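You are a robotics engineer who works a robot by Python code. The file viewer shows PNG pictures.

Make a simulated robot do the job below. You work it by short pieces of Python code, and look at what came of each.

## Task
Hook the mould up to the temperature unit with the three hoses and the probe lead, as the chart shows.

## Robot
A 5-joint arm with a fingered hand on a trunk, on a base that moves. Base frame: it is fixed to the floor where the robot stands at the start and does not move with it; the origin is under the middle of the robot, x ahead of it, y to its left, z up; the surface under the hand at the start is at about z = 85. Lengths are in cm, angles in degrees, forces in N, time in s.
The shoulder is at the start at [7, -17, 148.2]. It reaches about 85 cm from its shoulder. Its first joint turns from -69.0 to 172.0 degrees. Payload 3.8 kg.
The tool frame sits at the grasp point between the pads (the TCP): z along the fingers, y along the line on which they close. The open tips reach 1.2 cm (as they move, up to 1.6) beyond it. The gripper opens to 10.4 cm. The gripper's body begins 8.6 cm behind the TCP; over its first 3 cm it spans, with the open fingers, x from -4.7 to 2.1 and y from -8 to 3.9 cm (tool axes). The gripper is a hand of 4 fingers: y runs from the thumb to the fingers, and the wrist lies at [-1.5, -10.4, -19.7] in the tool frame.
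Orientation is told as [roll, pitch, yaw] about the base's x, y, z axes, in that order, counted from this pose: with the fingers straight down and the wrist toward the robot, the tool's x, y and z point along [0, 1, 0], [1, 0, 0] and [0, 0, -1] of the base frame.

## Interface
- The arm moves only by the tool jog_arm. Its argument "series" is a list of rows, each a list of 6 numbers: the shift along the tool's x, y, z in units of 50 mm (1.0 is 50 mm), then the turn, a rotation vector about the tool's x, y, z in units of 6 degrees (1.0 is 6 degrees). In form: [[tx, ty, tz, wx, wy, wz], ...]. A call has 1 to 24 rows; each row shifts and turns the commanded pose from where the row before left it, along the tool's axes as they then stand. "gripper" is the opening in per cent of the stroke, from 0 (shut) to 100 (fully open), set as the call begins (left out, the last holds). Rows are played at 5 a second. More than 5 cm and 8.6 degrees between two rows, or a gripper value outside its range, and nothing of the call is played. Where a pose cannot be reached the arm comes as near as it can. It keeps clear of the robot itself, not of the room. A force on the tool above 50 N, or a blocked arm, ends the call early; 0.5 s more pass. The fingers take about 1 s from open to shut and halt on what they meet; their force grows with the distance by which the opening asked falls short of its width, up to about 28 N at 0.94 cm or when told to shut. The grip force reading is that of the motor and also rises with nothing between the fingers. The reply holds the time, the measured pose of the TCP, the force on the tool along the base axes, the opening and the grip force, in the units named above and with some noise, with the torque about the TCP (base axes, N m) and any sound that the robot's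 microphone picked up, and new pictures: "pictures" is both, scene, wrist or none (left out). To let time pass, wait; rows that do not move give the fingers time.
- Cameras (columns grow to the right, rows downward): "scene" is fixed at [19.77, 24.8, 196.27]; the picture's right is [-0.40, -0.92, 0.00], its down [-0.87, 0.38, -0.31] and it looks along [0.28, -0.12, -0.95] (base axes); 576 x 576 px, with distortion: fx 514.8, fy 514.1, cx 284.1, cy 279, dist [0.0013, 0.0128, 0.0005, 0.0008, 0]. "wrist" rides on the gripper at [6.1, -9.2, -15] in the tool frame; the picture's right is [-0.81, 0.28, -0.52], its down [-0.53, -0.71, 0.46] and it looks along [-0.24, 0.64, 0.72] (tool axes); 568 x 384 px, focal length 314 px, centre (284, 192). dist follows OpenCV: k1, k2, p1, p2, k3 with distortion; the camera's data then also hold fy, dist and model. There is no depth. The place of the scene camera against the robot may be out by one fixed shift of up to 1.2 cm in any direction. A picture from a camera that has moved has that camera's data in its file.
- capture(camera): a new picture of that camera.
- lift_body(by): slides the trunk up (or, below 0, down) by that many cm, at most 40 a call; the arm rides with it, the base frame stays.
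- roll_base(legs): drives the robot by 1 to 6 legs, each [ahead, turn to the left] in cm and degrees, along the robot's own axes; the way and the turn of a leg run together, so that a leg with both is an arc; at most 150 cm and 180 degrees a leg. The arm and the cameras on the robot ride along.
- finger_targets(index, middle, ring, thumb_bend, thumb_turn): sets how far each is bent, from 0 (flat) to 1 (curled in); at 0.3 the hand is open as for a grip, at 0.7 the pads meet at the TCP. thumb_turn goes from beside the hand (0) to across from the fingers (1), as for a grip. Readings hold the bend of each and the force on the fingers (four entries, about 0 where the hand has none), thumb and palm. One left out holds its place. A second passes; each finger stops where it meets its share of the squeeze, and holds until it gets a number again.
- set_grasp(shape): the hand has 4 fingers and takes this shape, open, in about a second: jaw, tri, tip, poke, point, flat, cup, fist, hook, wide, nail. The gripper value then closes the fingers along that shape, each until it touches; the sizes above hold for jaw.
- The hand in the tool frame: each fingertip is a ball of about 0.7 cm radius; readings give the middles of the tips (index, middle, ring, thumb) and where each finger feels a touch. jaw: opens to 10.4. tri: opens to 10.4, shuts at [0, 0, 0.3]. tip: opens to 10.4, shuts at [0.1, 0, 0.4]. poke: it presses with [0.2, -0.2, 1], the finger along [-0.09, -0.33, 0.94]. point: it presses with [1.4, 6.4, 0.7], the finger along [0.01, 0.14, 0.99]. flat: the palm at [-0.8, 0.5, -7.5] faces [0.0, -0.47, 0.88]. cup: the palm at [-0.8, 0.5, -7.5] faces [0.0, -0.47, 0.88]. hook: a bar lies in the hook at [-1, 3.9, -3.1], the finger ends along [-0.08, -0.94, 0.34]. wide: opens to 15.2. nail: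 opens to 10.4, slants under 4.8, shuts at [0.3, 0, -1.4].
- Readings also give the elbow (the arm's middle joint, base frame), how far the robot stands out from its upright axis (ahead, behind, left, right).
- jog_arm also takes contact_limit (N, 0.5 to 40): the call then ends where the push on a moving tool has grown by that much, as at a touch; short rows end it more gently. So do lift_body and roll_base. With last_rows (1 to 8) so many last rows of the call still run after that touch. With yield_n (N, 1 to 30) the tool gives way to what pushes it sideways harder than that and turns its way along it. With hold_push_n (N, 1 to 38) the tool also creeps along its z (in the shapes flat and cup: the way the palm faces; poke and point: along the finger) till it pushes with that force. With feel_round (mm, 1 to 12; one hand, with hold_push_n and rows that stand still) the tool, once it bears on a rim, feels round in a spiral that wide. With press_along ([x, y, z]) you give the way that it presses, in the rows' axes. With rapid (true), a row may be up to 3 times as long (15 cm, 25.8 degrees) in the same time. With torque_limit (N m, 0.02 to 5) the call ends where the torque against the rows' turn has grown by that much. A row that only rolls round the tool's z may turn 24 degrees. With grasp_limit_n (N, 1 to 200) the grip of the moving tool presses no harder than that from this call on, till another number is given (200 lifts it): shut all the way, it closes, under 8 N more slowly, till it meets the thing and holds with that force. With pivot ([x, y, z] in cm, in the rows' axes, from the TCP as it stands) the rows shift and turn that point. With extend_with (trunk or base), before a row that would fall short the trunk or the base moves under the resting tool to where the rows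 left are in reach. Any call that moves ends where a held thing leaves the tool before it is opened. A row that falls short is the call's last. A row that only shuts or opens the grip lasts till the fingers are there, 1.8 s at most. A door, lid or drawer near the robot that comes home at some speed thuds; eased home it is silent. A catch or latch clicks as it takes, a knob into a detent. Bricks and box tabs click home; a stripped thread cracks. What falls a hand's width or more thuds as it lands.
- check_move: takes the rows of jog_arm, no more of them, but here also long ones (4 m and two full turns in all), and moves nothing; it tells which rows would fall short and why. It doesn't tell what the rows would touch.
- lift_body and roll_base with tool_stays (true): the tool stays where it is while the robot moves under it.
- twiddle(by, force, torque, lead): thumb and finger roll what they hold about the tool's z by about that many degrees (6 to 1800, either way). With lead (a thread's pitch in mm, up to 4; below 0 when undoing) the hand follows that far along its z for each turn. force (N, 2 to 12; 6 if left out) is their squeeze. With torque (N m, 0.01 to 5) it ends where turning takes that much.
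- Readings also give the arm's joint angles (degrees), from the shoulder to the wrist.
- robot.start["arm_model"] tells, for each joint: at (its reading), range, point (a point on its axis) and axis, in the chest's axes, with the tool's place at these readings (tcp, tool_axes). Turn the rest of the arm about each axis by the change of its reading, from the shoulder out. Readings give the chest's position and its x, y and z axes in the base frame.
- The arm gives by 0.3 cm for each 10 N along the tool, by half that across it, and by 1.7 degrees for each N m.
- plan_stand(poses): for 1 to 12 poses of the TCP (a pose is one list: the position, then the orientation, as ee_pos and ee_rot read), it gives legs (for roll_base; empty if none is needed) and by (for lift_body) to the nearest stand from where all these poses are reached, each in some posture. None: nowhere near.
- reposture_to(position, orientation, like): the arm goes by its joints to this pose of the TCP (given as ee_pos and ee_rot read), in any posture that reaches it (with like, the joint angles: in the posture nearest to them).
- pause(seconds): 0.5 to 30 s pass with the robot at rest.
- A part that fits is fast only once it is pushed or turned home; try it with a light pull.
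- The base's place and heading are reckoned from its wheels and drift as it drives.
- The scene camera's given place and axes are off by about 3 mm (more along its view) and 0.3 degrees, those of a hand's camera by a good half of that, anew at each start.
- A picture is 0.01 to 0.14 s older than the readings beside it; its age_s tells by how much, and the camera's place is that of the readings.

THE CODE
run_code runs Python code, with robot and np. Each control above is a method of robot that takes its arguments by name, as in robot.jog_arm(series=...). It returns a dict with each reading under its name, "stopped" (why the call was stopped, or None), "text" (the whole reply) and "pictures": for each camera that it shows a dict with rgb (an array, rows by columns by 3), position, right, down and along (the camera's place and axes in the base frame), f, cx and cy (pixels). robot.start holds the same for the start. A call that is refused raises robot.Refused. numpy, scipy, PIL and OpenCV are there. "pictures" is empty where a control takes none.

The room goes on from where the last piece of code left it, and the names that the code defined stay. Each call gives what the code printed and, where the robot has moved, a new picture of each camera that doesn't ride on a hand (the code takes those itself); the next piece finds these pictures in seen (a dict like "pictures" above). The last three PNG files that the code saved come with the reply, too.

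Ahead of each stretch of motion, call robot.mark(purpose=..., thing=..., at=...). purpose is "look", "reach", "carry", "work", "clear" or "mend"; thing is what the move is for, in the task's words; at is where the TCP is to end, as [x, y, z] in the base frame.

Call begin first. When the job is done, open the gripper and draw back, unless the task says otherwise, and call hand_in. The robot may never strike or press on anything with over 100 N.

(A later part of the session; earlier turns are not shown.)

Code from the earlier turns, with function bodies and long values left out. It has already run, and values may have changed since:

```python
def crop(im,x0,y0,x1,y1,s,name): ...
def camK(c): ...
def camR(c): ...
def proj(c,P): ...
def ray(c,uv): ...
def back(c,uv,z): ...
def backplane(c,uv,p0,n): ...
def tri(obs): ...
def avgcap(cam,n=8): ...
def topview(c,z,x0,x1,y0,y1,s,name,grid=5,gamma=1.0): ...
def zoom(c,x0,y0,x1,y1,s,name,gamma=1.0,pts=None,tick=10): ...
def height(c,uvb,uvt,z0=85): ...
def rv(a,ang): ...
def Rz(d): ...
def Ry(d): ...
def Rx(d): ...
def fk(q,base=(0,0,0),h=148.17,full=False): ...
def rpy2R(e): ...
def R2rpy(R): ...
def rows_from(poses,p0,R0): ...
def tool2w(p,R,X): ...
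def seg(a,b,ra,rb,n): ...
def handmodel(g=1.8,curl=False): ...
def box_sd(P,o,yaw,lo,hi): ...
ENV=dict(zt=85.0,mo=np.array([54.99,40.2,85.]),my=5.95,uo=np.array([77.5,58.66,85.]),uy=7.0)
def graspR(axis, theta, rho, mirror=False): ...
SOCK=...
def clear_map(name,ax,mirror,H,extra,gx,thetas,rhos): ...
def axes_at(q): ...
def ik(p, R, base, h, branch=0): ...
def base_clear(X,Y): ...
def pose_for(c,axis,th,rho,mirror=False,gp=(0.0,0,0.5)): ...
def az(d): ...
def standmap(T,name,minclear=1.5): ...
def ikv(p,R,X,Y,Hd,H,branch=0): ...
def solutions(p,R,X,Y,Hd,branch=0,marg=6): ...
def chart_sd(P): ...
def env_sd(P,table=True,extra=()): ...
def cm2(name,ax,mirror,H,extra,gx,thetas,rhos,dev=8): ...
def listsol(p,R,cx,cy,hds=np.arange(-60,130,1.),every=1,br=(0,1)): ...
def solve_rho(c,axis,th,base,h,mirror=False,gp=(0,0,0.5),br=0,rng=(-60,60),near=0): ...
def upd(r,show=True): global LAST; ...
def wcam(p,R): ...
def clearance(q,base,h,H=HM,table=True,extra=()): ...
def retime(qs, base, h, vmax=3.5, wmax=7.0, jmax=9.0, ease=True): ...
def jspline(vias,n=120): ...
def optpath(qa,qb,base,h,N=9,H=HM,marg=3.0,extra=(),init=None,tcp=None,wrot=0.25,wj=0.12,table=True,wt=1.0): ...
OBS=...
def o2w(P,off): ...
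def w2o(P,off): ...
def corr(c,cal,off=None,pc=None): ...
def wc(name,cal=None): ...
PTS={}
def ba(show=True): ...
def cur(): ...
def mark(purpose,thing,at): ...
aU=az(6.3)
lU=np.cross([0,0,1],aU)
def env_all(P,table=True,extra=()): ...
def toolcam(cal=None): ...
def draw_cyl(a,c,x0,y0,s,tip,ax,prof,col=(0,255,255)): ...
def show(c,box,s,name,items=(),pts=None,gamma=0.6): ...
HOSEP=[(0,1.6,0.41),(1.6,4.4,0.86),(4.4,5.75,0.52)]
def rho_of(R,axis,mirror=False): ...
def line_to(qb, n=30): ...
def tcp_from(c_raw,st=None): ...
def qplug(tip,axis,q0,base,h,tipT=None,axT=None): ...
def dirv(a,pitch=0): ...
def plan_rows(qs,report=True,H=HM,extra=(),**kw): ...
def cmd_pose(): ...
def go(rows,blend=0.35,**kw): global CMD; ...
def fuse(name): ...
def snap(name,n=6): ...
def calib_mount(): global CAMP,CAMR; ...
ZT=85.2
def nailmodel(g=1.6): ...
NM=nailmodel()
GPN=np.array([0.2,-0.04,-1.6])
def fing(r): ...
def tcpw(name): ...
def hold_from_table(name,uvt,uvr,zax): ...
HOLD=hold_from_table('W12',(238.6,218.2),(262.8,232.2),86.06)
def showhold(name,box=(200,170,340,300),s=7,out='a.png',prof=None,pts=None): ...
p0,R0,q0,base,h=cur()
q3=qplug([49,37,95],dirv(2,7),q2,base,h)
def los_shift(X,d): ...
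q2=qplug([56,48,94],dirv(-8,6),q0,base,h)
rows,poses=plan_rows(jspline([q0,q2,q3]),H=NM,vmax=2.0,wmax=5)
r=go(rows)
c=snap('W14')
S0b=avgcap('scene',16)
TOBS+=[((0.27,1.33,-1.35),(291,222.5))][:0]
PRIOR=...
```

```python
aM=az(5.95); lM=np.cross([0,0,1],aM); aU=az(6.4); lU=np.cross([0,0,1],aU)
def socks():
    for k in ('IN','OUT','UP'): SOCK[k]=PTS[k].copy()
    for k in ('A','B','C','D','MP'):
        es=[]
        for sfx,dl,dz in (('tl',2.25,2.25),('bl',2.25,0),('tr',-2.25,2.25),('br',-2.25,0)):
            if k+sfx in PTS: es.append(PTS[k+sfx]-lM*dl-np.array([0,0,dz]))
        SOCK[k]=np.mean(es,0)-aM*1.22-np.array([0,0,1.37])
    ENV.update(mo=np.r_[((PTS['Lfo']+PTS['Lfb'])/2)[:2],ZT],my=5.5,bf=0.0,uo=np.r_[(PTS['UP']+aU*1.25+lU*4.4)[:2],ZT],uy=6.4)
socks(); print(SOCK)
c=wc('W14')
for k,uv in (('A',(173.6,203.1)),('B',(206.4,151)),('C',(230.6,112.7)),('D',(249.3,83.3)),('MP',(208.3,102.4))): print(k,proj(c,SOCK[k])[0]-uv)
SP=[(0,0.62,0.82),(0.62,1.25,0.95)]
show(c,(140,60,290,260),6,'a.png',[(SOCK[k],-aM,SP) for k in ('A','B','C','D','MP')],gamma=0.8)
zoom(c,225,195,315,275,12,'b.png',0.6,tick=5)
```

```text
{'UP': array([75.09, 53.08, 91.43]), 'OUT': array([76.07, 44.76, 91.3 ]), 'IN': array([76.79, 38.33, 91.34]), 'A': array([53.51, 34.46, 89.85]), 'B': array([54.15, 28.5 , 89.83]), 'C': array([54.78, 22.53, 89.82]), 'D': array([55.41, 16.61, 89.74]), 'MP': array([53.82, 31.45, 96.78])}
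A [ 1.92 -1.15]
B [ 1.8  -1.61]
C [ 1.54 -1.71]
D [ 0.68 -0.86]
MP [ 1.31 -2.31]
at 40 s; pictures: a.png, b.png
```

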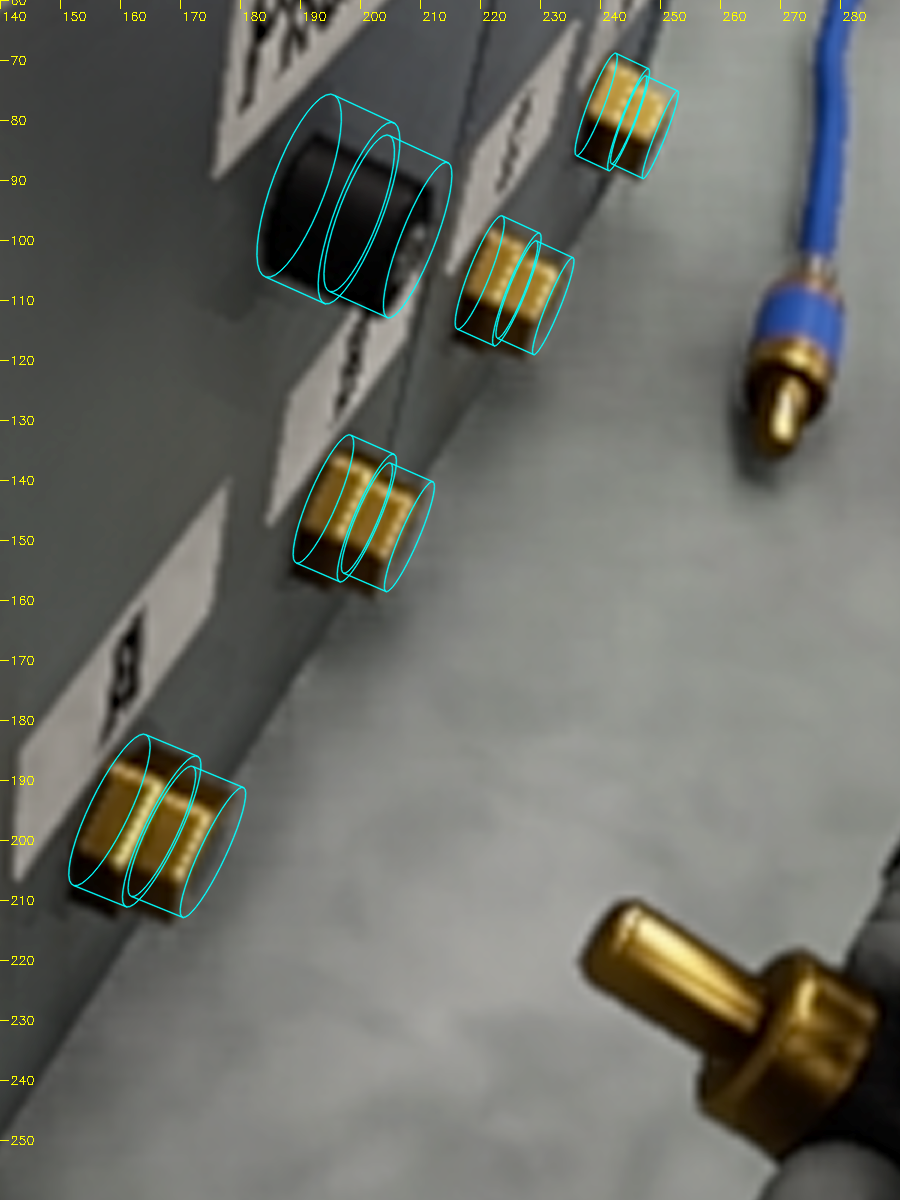

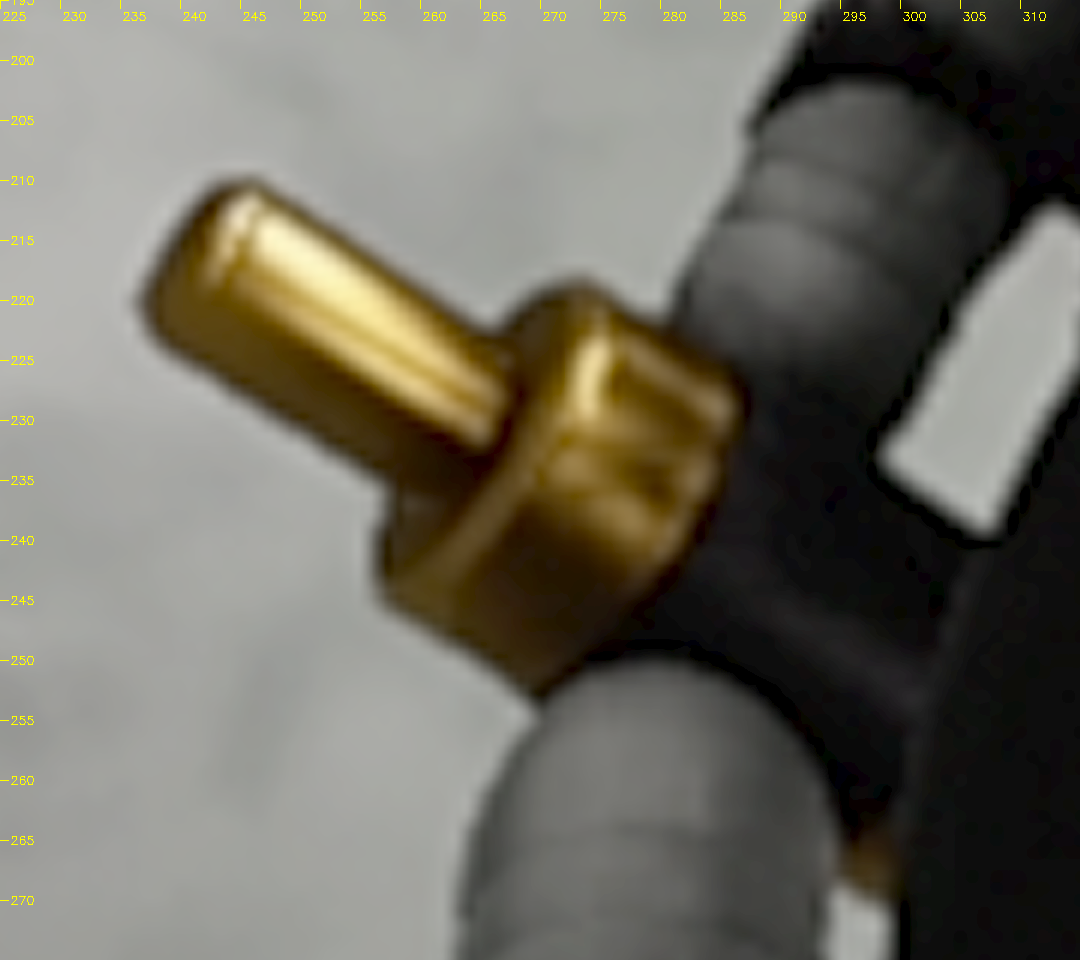

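```python
def onray(c,uv,P):
    v=ray(c,uv)[0]; o=c['position']; return o+v*((P-o)@v)
SOCK['A']=onray(c,(173.6,203.1),SOCK['A']); dA=SOCK['A']-np.array([53.51,34.46,89.85]); print(dA)
PINCH=np.array([0.24,-0.10,-1.43])
def hold_from_tip(uv,y):
    tc=toolcam(); t=backplane(tc,uv,(0,y,0),(0,1,0))[0]; a=t-PINCH; print('tip',t,'len',np.linalg.norm(a),'pitch',np.degrees(np.arctan2(a[2],a[0])),'yaw',np.degrees(np.arctan2(a[1],a[0])))
    return dict(tip=t,ax=a/np.linalg.norm(a))
hold_from_tip((238.6,218.2),-0.02)
HOLD=hold_from_tip((240.5,215.2),0.0)
showhold('W14',(225,195,315,275),12)
p0,R0,q0,base,h=cur()
q1=qplug(SOCK['A']-aM*2.5+[0,0.3,0.8],dirv(5,1),q0,base,h); q2=qplug(SOCK['A']-aM*1.0,aM,q1,base,h); q3=qplug(SOCK['A']+aM*1.6,aM,q2,base,h)
exM=[(SOCK['MP']+aM*0.7,SOCK['MP']+aM*1.3,0.7)]
for q in (q1,q2,q3):
    p,R=fk(q,base,h); P=tool2w(p,R,NM[:,:3]); d=env_all(P,extra=exM)-NM[:,3]; i,j=np.unravel_index(d.argmin(),d.shape); print(q,rho_of(R,aM),d.min(),i,NM[j])
```

```text
[ 0.07  0.12 -0.06]
tip [ 3.23 -0.02 -1.12] len 3.0094547878396023 pitch 5.866109242119611 yaw 1.5312815883079707
tip [ 3.27 -0.   -1.43] len 3.035938375551749 pitch -0.07479302896577325 yaw 1.887594110612833
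[-32.08  33.2   93.58 -97.45 141.99] 10.811005509869988 3.7319542693188525 7 [ 1.1  2.6 -7.2  1.2]
[-29.58  33.51  89.51 -95.64 139.21] 11.090235609516482 2.212543144641745 7 [ 1.1  2.6 -7.2  1.2]
[-25.59  34.37  85.28 -95.36 136.87] 11.91934922492731 0.2783823222291355 7 [ 1.1  2.6 -7.2  1.2]
at 40 s; pictures: a.png
```

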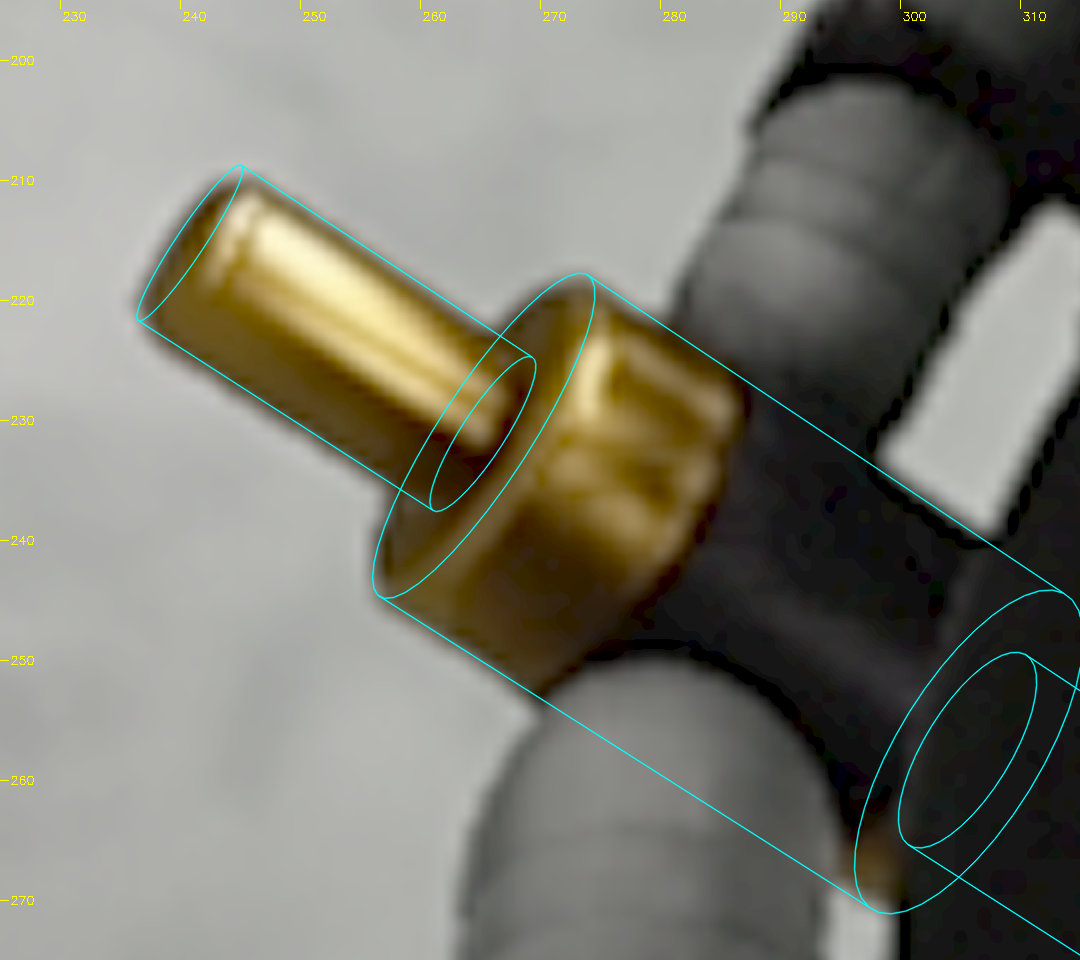

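```python
rows,poses=plan_rows(jspline([q0,q1,q2]),H=NM,vmax=1.5,wmax=4)
r=go(rows); fing(r)
c=snap('W15'); S2=avgcap('scene',6)
p,R=tcpw('W15'); tipw=p+R@HOLD['tip']; print('tip-A',(tipw-SOCK['A'])@Rz(5.95),'axis',(R@HOLD['ax'])@Rz(5.95))
show(c,(180,170,300,275),9,'a.png',[(tipw,R@HOLD['ax'],HOSEP),(SOCK['A'],-aM,SP)],gamma=0.7)
zoom(S2,100,270,220,400,8,'b.png',0.7)
```

```text
rows 7 max [0.16 0.11 0.22 0.31 0.47 0.18] hand clear 3.1 at 6 arm 7.7
t 41.3 stop None pos [48.08, 34.25, 88.54] rot [-0.6, -11.2, -81.6] F [-0.2, 0.4, -0.4] gap 1.26 gf 4.8
   q [-29.4, 33.4, 89.4, -95.9, 139.2] base [3.69, 57.02, 50.8] chest [3.71, 57.15, 148.15]
   | touch: [[0.28, 0.8, -1.5], -, -, [0.1, -0.93, -1.49]]
   | joints allow a turn about the tool's z of: [0.0, 0.0]
   meas-cmd [-0.01 -0.07  0.13] [-0.12 -0.2   0.25]
  ff [4.6, 0.0, 0.2, 0.0, 4.6, 0.1] tips [0.27, 1.33, -1.31] [0.21, -1.53, -1.49] touch [[0.28, 0.8, -1.5], None, None, [0.1, -0.93, -1.49]] bend [0.73, 0.99, 1.0, 0.5, 1.0]
tip-A [-1.05 -0.09  0.13] axis [ 1. -0. -0.]
at 41 s; pictures: scene, a.png, b.png
```

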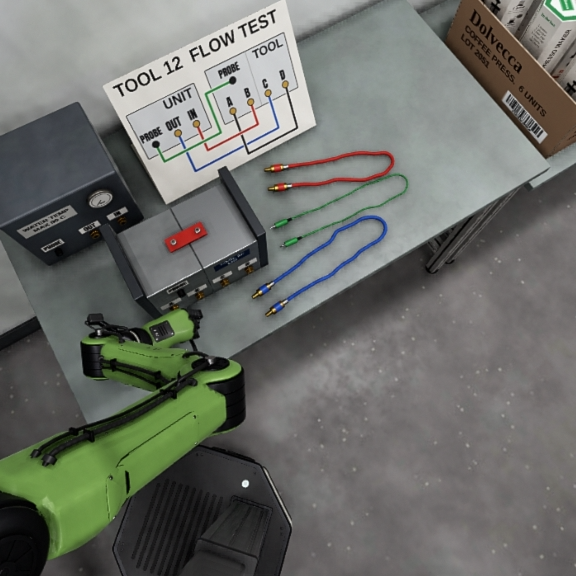

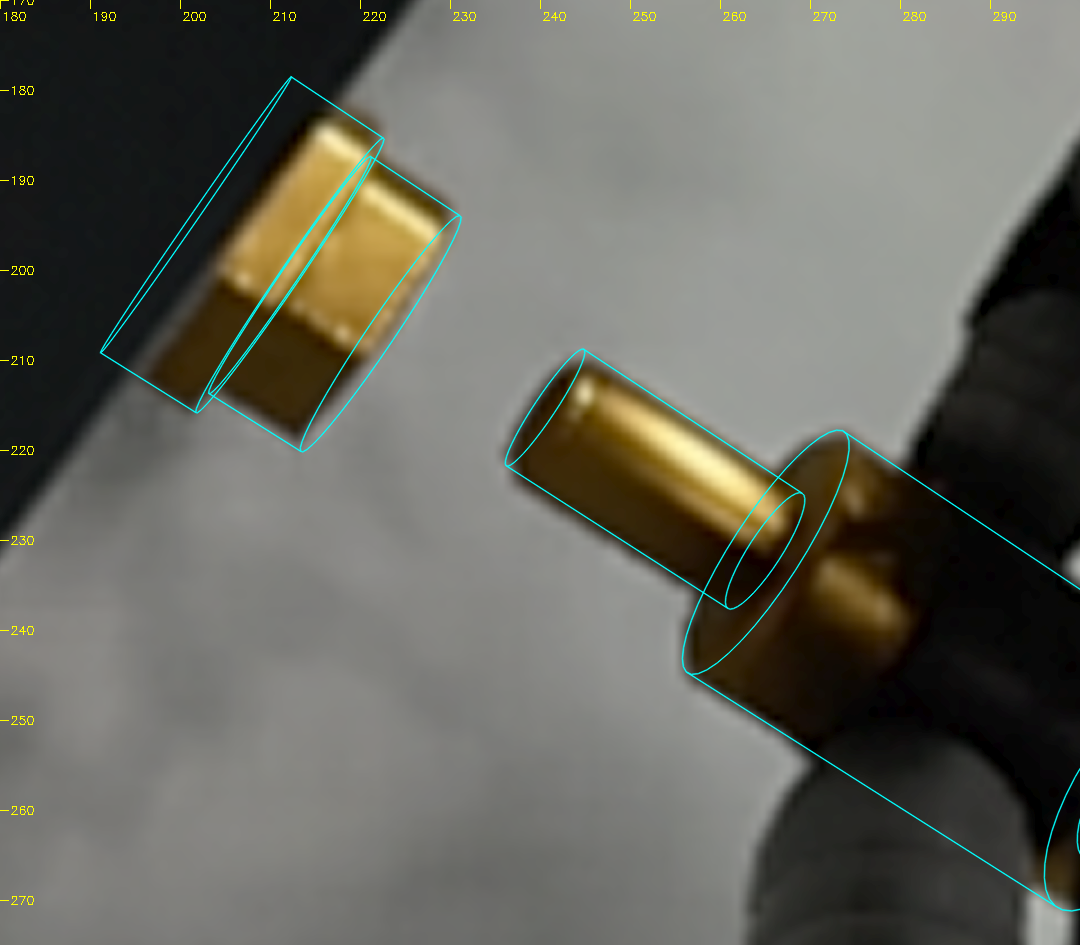

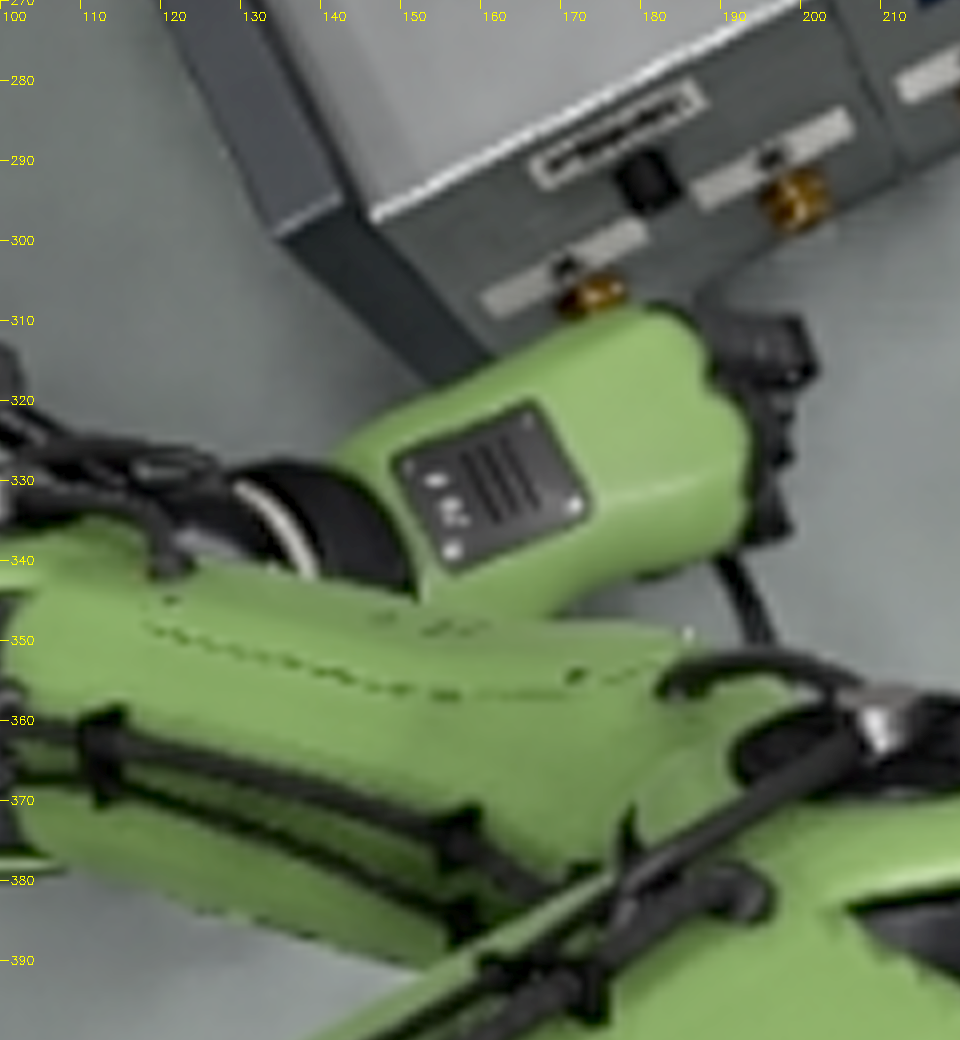

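```python
def tip_rel(k,ax):
    p,R=cur()[:2]; t=p+R@HOLD['tip']; l=np.cross([0,0,1],ax); d=t-SOCK[k]; return np.array([d@ax,d@l,d[2]])
def push(k,ax,d1,step=0.25,off=(0,0),axis=None,d0=None,**kw):
    p0,R0,q0,base,h=cur(); l=np.cross([0,0,1],ax); o=l*off[0]+np.array([0,0,off[1]])
    d0=tip_rel(k,ax)[0] if d0 is None else d0
    n=max(1,int(np.ceil(abs(d1-d0)/step))); q=q0; poses=[]
    for d in np.linspace(d0,d1,n+1)[1:]:
        q=qplug(SOCK[k]+ax*d+o,ax if axis is None else axis,q,base,h); poses.append(fk(q,base,h))
    r=go(rows_from(poses,*cmd_pose()),**kw); fing(r)
    F=np.array(r.get('mean force',r['force']))@Rz(np.degrees(np.arctan2(ax[1],ax[0])))
    print('  tip rel',tip_rel(k,ax),'F(a,l,v)',F,'T',r['torque']); return r
mark('work','black hose, plug into port A',SOCK['A']-aM*1.7+[0,0,-1.4])
r=push('A',aM,1.2,contact_limit=4)
c=snap('W16'); p,R=tcpw('W16'); tipw=p+R@HOLD['tip']
show(c,(200,180,320,285),9,'a.png',[(tipw,R@HOLD['ax'],HOSEP),(SOCK['A'],-aM,SP)],gamma=0.6)
zoom(c,0,0,568,384,2,'b.png',0.6,tick=50)
```

```text
t 43.6 stop None pos [50.11, 34.4, 88.38] rot [-0.6, -11.9, -81.4] F [-4.0, -0.3, -1.2] gap 1.27 gf 5.7
   q [-26.3, 34.2, 85.9, -95.6, 137.2] base [3.69, 57.02, 50.8] chest [3.64, 57.14, 148.15]
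   | touch: [[0.06, 0.79, -0.98], -, -, [-0.03, -1.03, -1.1]]
   | joints allow a turn about the tool's z of: [0.0, 0.0]
   meas-cmd [-0.16 -0.16 -0.04] [-0.09 -0.14  0.06]
  ff [5.0, 0.1, 0.0, 0.0, 5.5, 0.0] tips [0.28, 1.33, -1.39] [0.1, -1.53, -1.4] touch [[0.06, 0.79, -0.98], None, None, [-0.03, -1.03, -1.1]] bend [0.74, 0.99, 1.0, 0.5, 1.0]
  tip rel [ 1.02 -0.14 -0.04] F(a,l,v) [-4.01  0.12 -1.2 ] T [0.01, -0.01, 0.01]
at 44 s; pictures: scene, a.png, b.png
```

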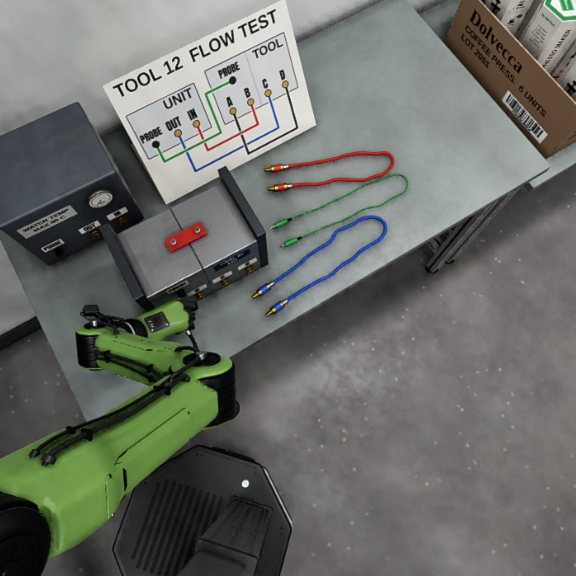

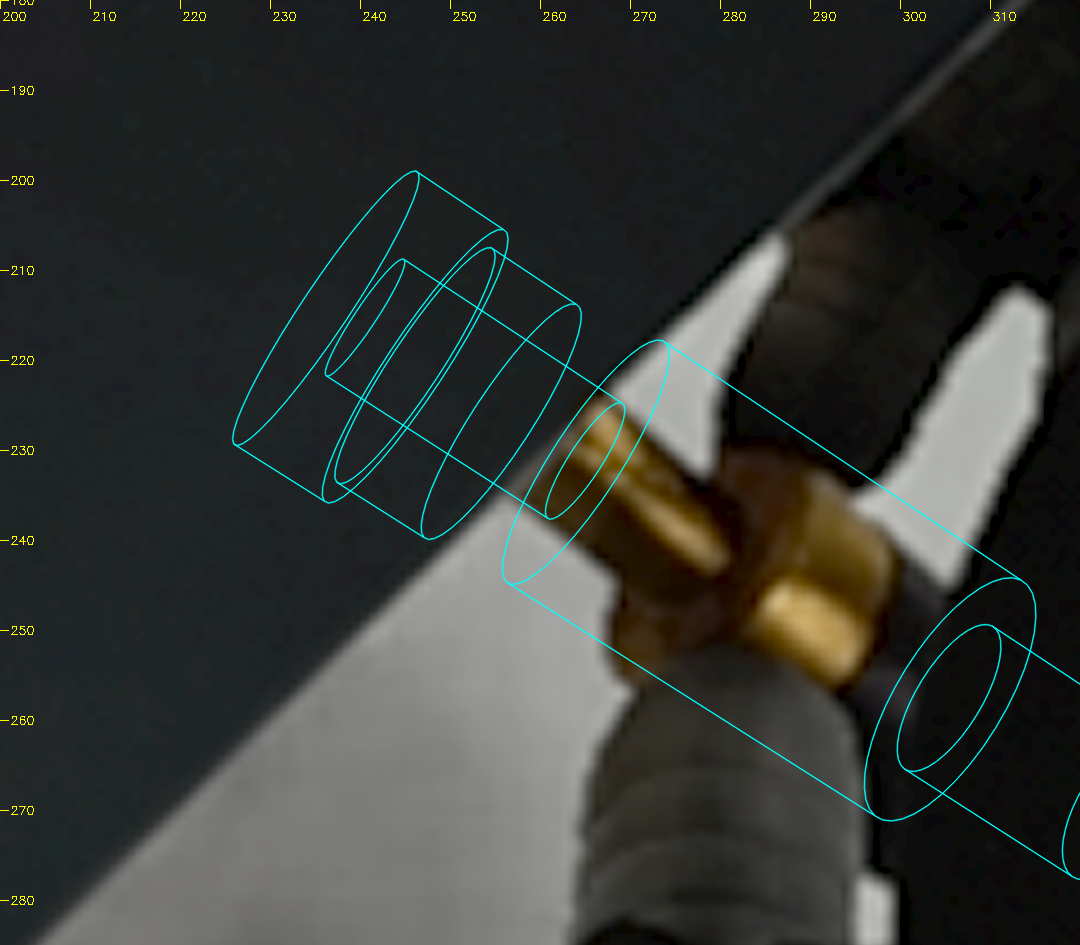

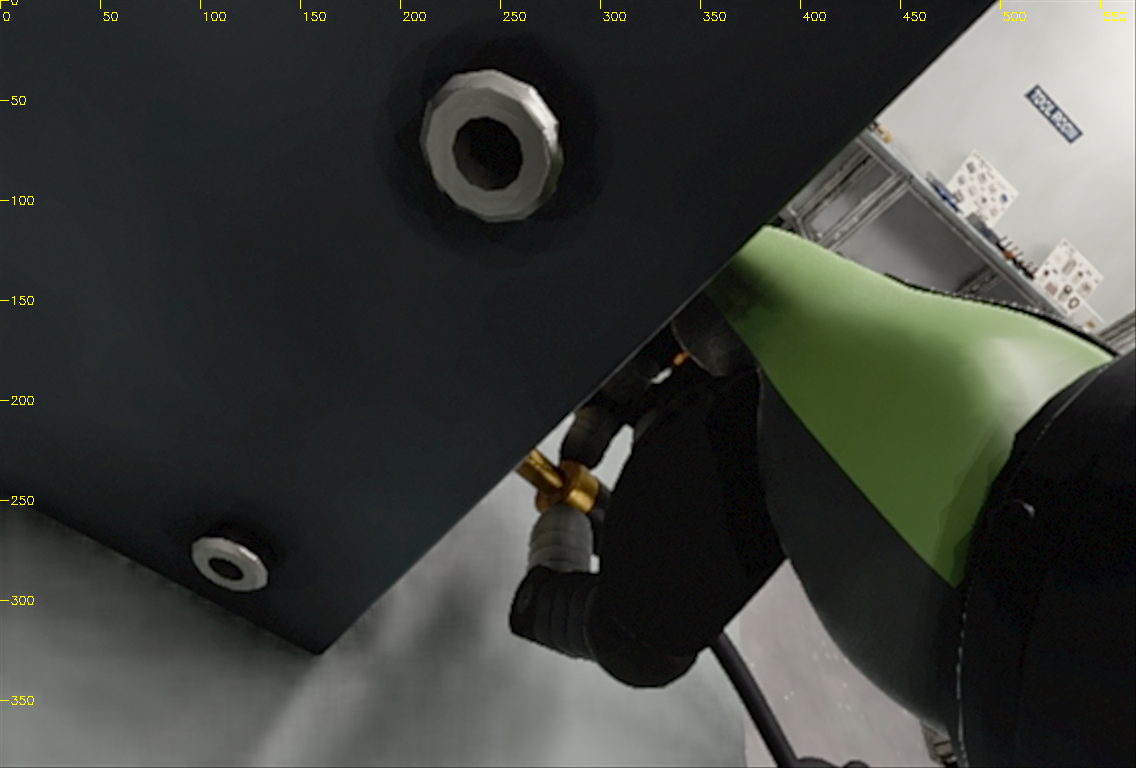

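```python
zoom(c,240,205,320,275,14,'a.png',0.45,tick=5)
for i,(tipT,pitch,yaw) in enumerate([((2.2,-0.02,-1.75),-15,2),((2.25,0.1,-1.6),-10,6)]):
    axT=Rz(yaw)@np.array([np.cos(np.radians(pitch)),0,np.sin(np.radians(pitch))])
    show(toolcam()|{'rgb':c['rgb']},(240,205,320,275),11,'bc'[i]+'.png',[(np.array(tipT),axT,HOSEP)],gamma=0.45)
print(proj(c,[PTS['Lfb']]))
```

```text
[[160.56 326.67]]
at 44 s; pictures: a.png, b.png, c.png
```

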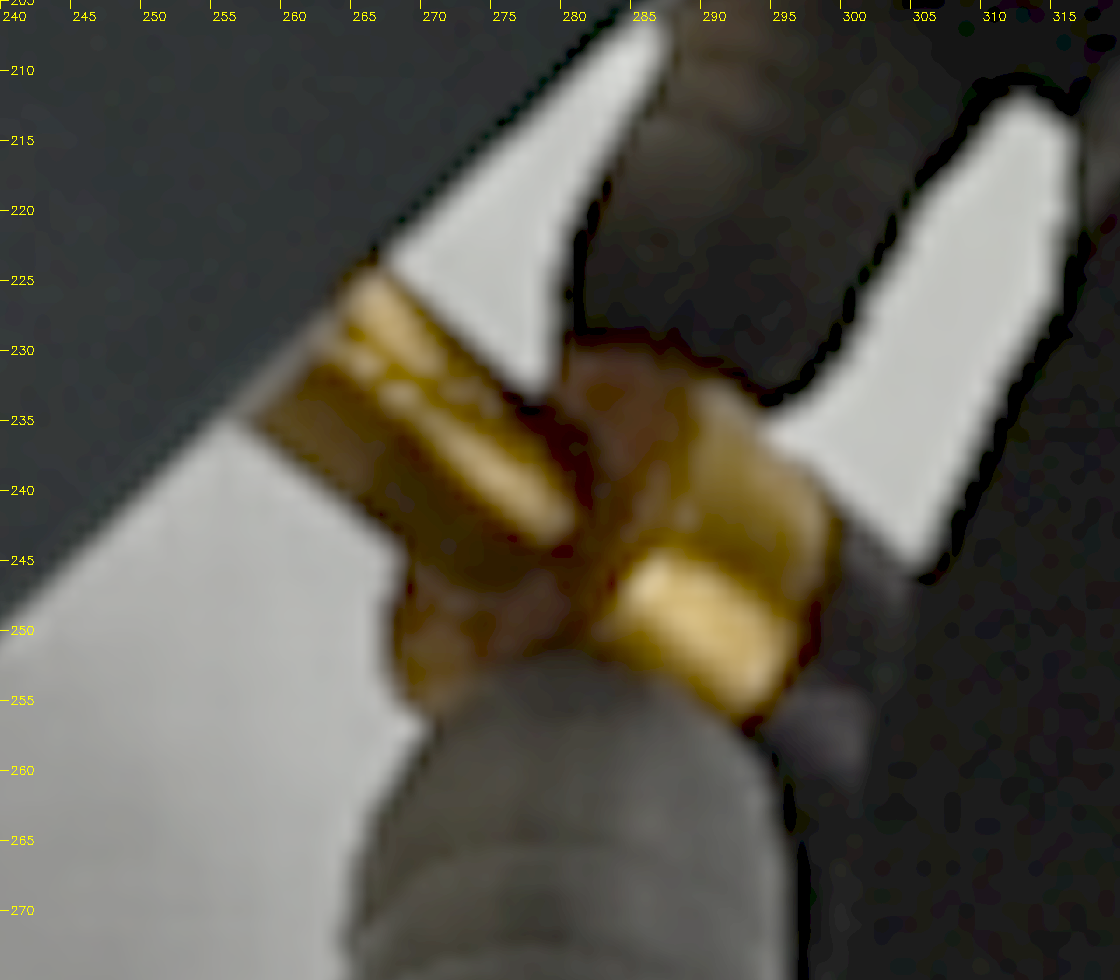

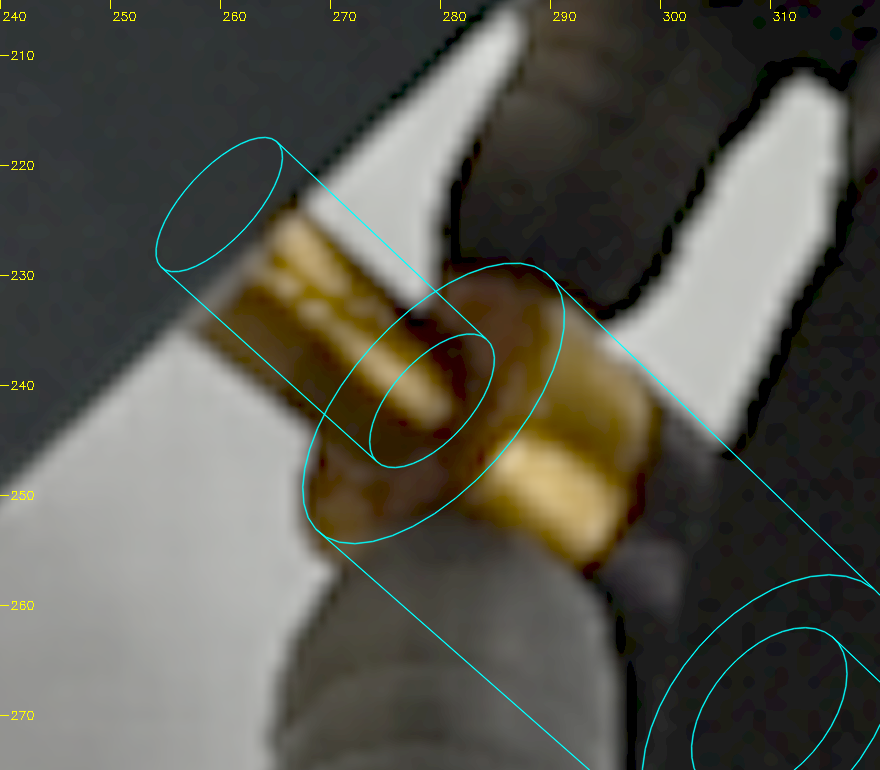

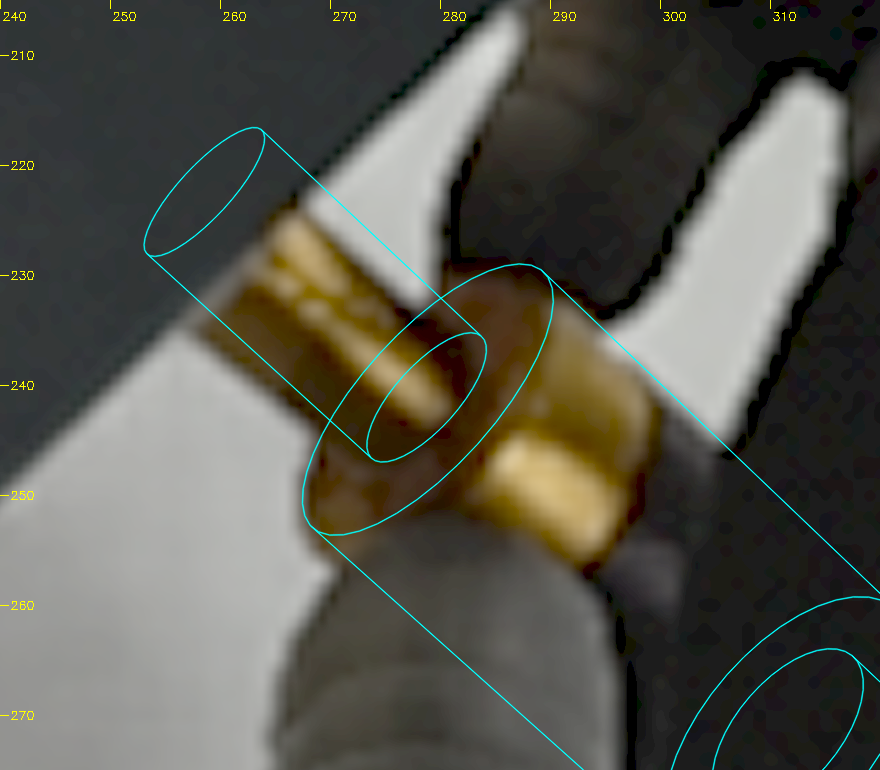

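```python
HOLD=dict(tip=np.array([2.2,-0.06,-1.5]),ax=np.array([np.cos(np.radians(11)),0.02,-np.sin(np.radians(11))]))
p0,R0,q0,base,h=cur(); a0=R0@HOLD['ax']; t0=p0+R0@HOLD['tip']; print(t0,a0)
q1=qplug(t0-aM*1.5+[0,0,-0.1],a0,q0,base,h); q2=qplug([50.3,36.0,88.6],dirv(6,16),q1,base,h); print(q2,rho_of(fk(q2,base,h)[1],aM))
mark('mend','black hose, plug regrip',[48,36,85])
rows,poses=plan_rows(jspline([q0,q1,q2]),H=NM,vmax=0.8,wmax=3)
r=go(rows); fing(r)
c=snap('W17'); zoom(c,0,0,568,384,2.2,'b.png',0.6,tick=50); zoom(c,230,195,330,285,10,'a.png',0.5,tick=5)
S2=avgcap('scene',6); zoom(S2,60,280,260,460,6,'c.png',0.7)
```

```text
[53.54 34.47 89.81] [0.97 0.15 0.18]
[-32.09  31.8   91.71 -89.12 145.52] 4.754503712321635
rows 8 max [0.14 0.13 0.05 0.3  0.25 0.1 ] hand clear 1.5 at 0 arm 6.8
t 45.9 stop None pos [46.98, 36.05, 86.92] rot [4.9, -4.6, -83.3] F [-0.1, -0.9, -0.1] gap 1.3 gf 5.6
   q [-32.2, 31.7, 91.9, -89.1, 145.4] base [3.69, 57.02, 50.8] chest [3.71, 57.14, 148.15]
   | touch: [[0.22, 0.72, -1.08], -, -, [0.22, -1.04, -1.3]]
   | joints allow a turn about the tool's z of: [0.0, 0.0]
   meas-cmd [ 0.02 -0.09 -0.01] [ 0.15 -0.05 -0.08]
  ff [4.4, 0.0, 0.1, 0.0, 4.5, 0.1] tips [0.28, 1.33, -1.39] [0.34, -1.53, -1.51] touch [[0.22, 0.72, -1.08], None, None, [0.22, -1.04, -1.3]] bend [0.74, 0.99, 1.0, 0.5, 1.0]
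at 46 s; pictures: scene, b.png, a.png, c.png
```

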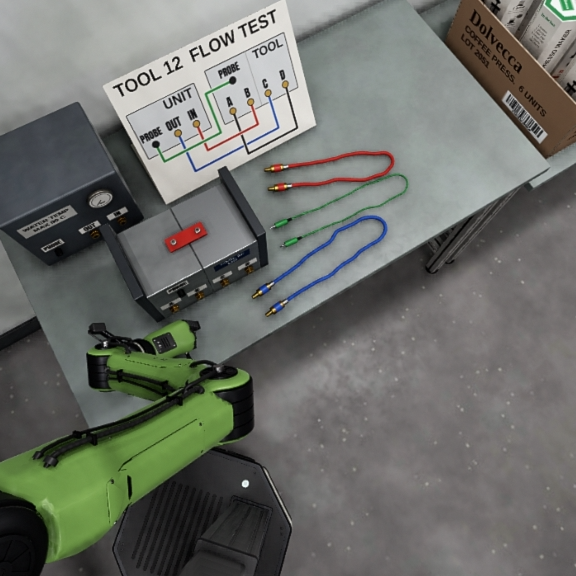

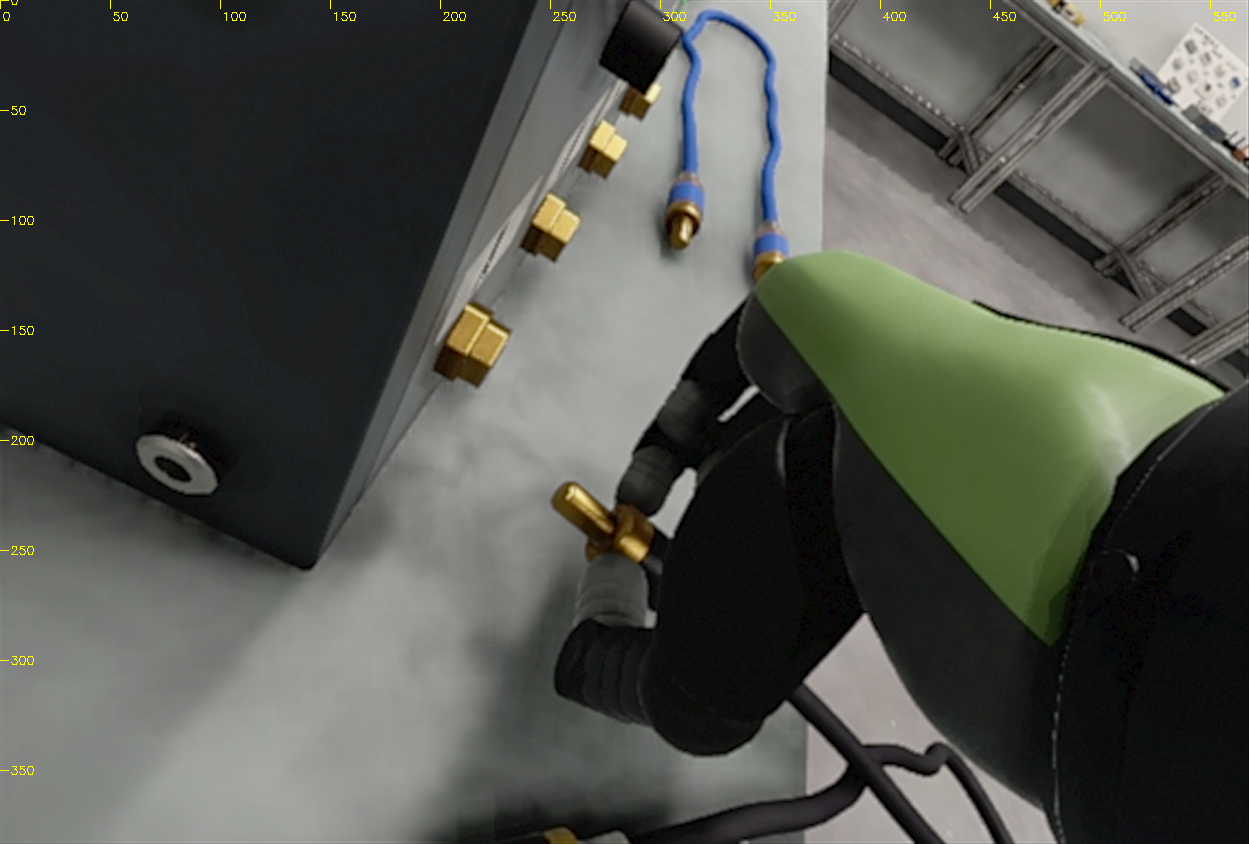

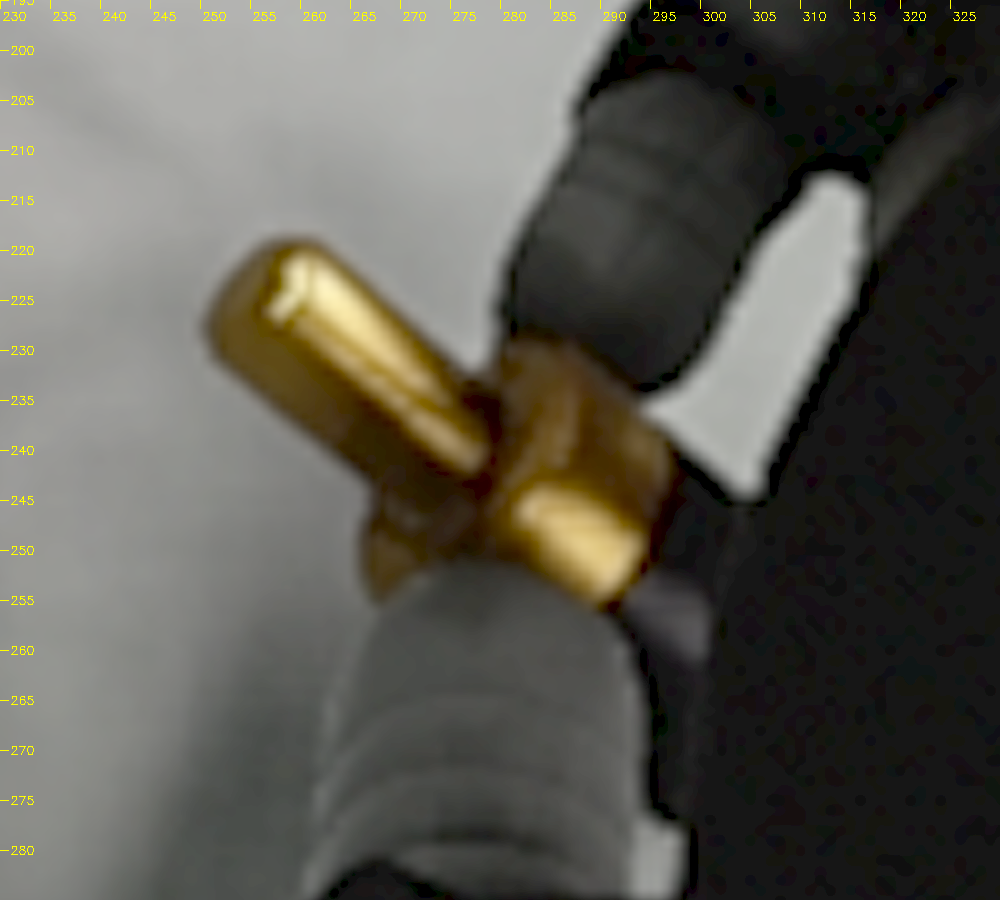

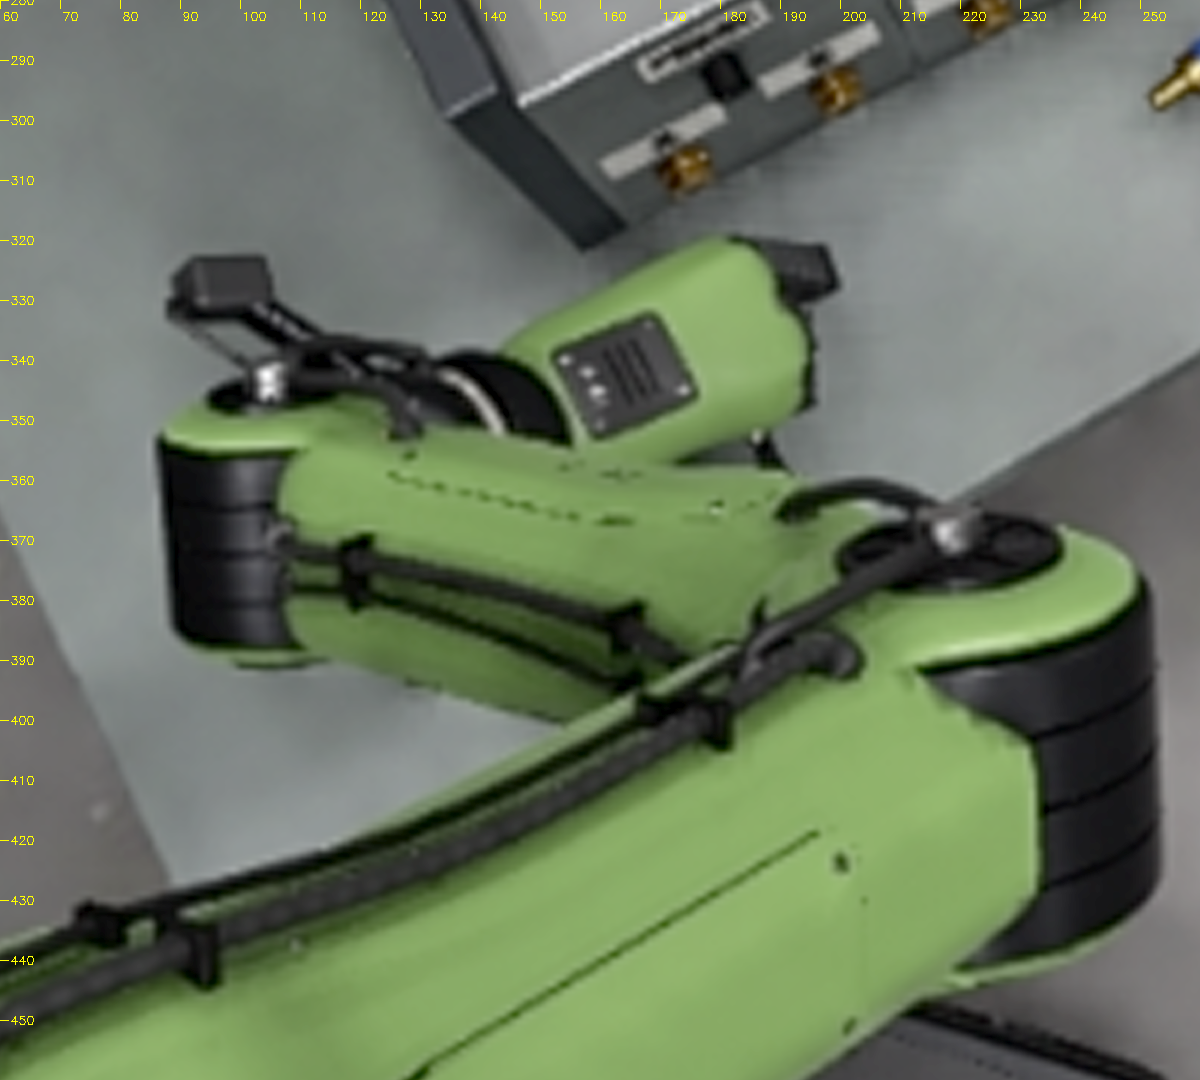

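```python
c=wc('W17'); print('K1',back(c,[(255,381),(277,382),(362,366)],85.9))
p0,R0,q0,base,h=cur()
cS=np.array([50.9,35.2,85.8])
s1=solve_rho(cS+[0,0,1.6],aM,3,base,h,gp=GPN); s=solve_rho(cS,aM,4,base,h,gp=GPN); print(s[0],clearance(s[1],base,h,NM,table=False,extra=[(SOCK[k]+aM*0.8,SOCK[k]+aM*1.3,0.9) for k in ('A','B','MP')]))
for th in (8,12,15):
    s2=solve_rho(cS-aM*1.7,aM,th,base,h,gp=GPN); print(th,s2[0],s2[1])
```

```text
K1 [[46.42 41.76 85.9 ]
 [45.34 41.3  85.9 ]
 [40.64 38.2  85.9 ]]
4.677743060397343 (np.float64(1.5658651316359997), np.float64(6.514814276296493))
8 0.5945882841584185 [-31.83  31.36  85.44 -78.4  147.46]
12 -3.290013081344038 [-34.9   32.15  87.17 -72.81 152.14]
15 -6.693881904382068 [-37.23  32.83  88.12 -67.98 155.98]
at 46 s; pictures: none, as the robot has not moved
```

```python
cS=np.array([50.9,34.5,85.8])
s1=solve_rho(cS+[0,0,1.4],aM,4,base,h,gp=GPN); s=solve_rho(cS,aM,5,base,h,gp=GPN)
rows,poses=plan_rows(jspline([q0,s1[1],s[1]]),H=NM,vmax=0.6,wmax=3)
r=go(rows,contact_limit=2.5); fing(r); print(cur()[0])
c=snap('W18'); zoom(c,0,0,568,384,2.2,'b.png',0.6,tick=50); zoom(c,230,195,330,285,10,'a.png',0.5,tick=5)
```

```text
rows 10 max [0.1  0.07 0.11 0.15 0.07 0.03] hand clear -0.4 at 9 arm 6.2
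t 48.5 stop stopped in row 10: the force on the tool changed by as much as was asked; the commanded pose now lies on the row's line, as far along as the tool got pos [49.75, 34.69, 84.75] rot [4.4, -5.6, -83.2] F [0.9, 0.8, -0.1] gap 1.33 gf 4.9
   q [-27.1, 32.0, 81.4, -83.9, 142.4] base [3.69, 57.02, 50.8] chest [3.71, 57.15, 148.15]
   | touch: [[0.2, 0.79, -1.22], -, -, [0.22, -0.91, -1.25]]
   | joints allow a turn about the tool's z of: [0.0, 0.0]
   | stopped in row 10: the force on the tool changed by as much as was asked; the commanded pose now lies on the row's line, as far along as the tool got
   meas-cmd [ 0.18 -0.21  0.55] [-1.09 -0.59 -0.16]
  ff [5.0, 0.1, 0.1, 0.0, 5.5, 0.0] tips [0.28, 1.33, -1.39] [0.34, -1.53, -1.51] touch [[0.2, 0.79, -1.22], None, None, [0.22, -0.91, -1.25]] bend [0.74, 0.99, 1.0, 0.5, 1.0]
[51.04 34.11 84.75]
at 49 s; pictures: scene, b.png, a.png
```

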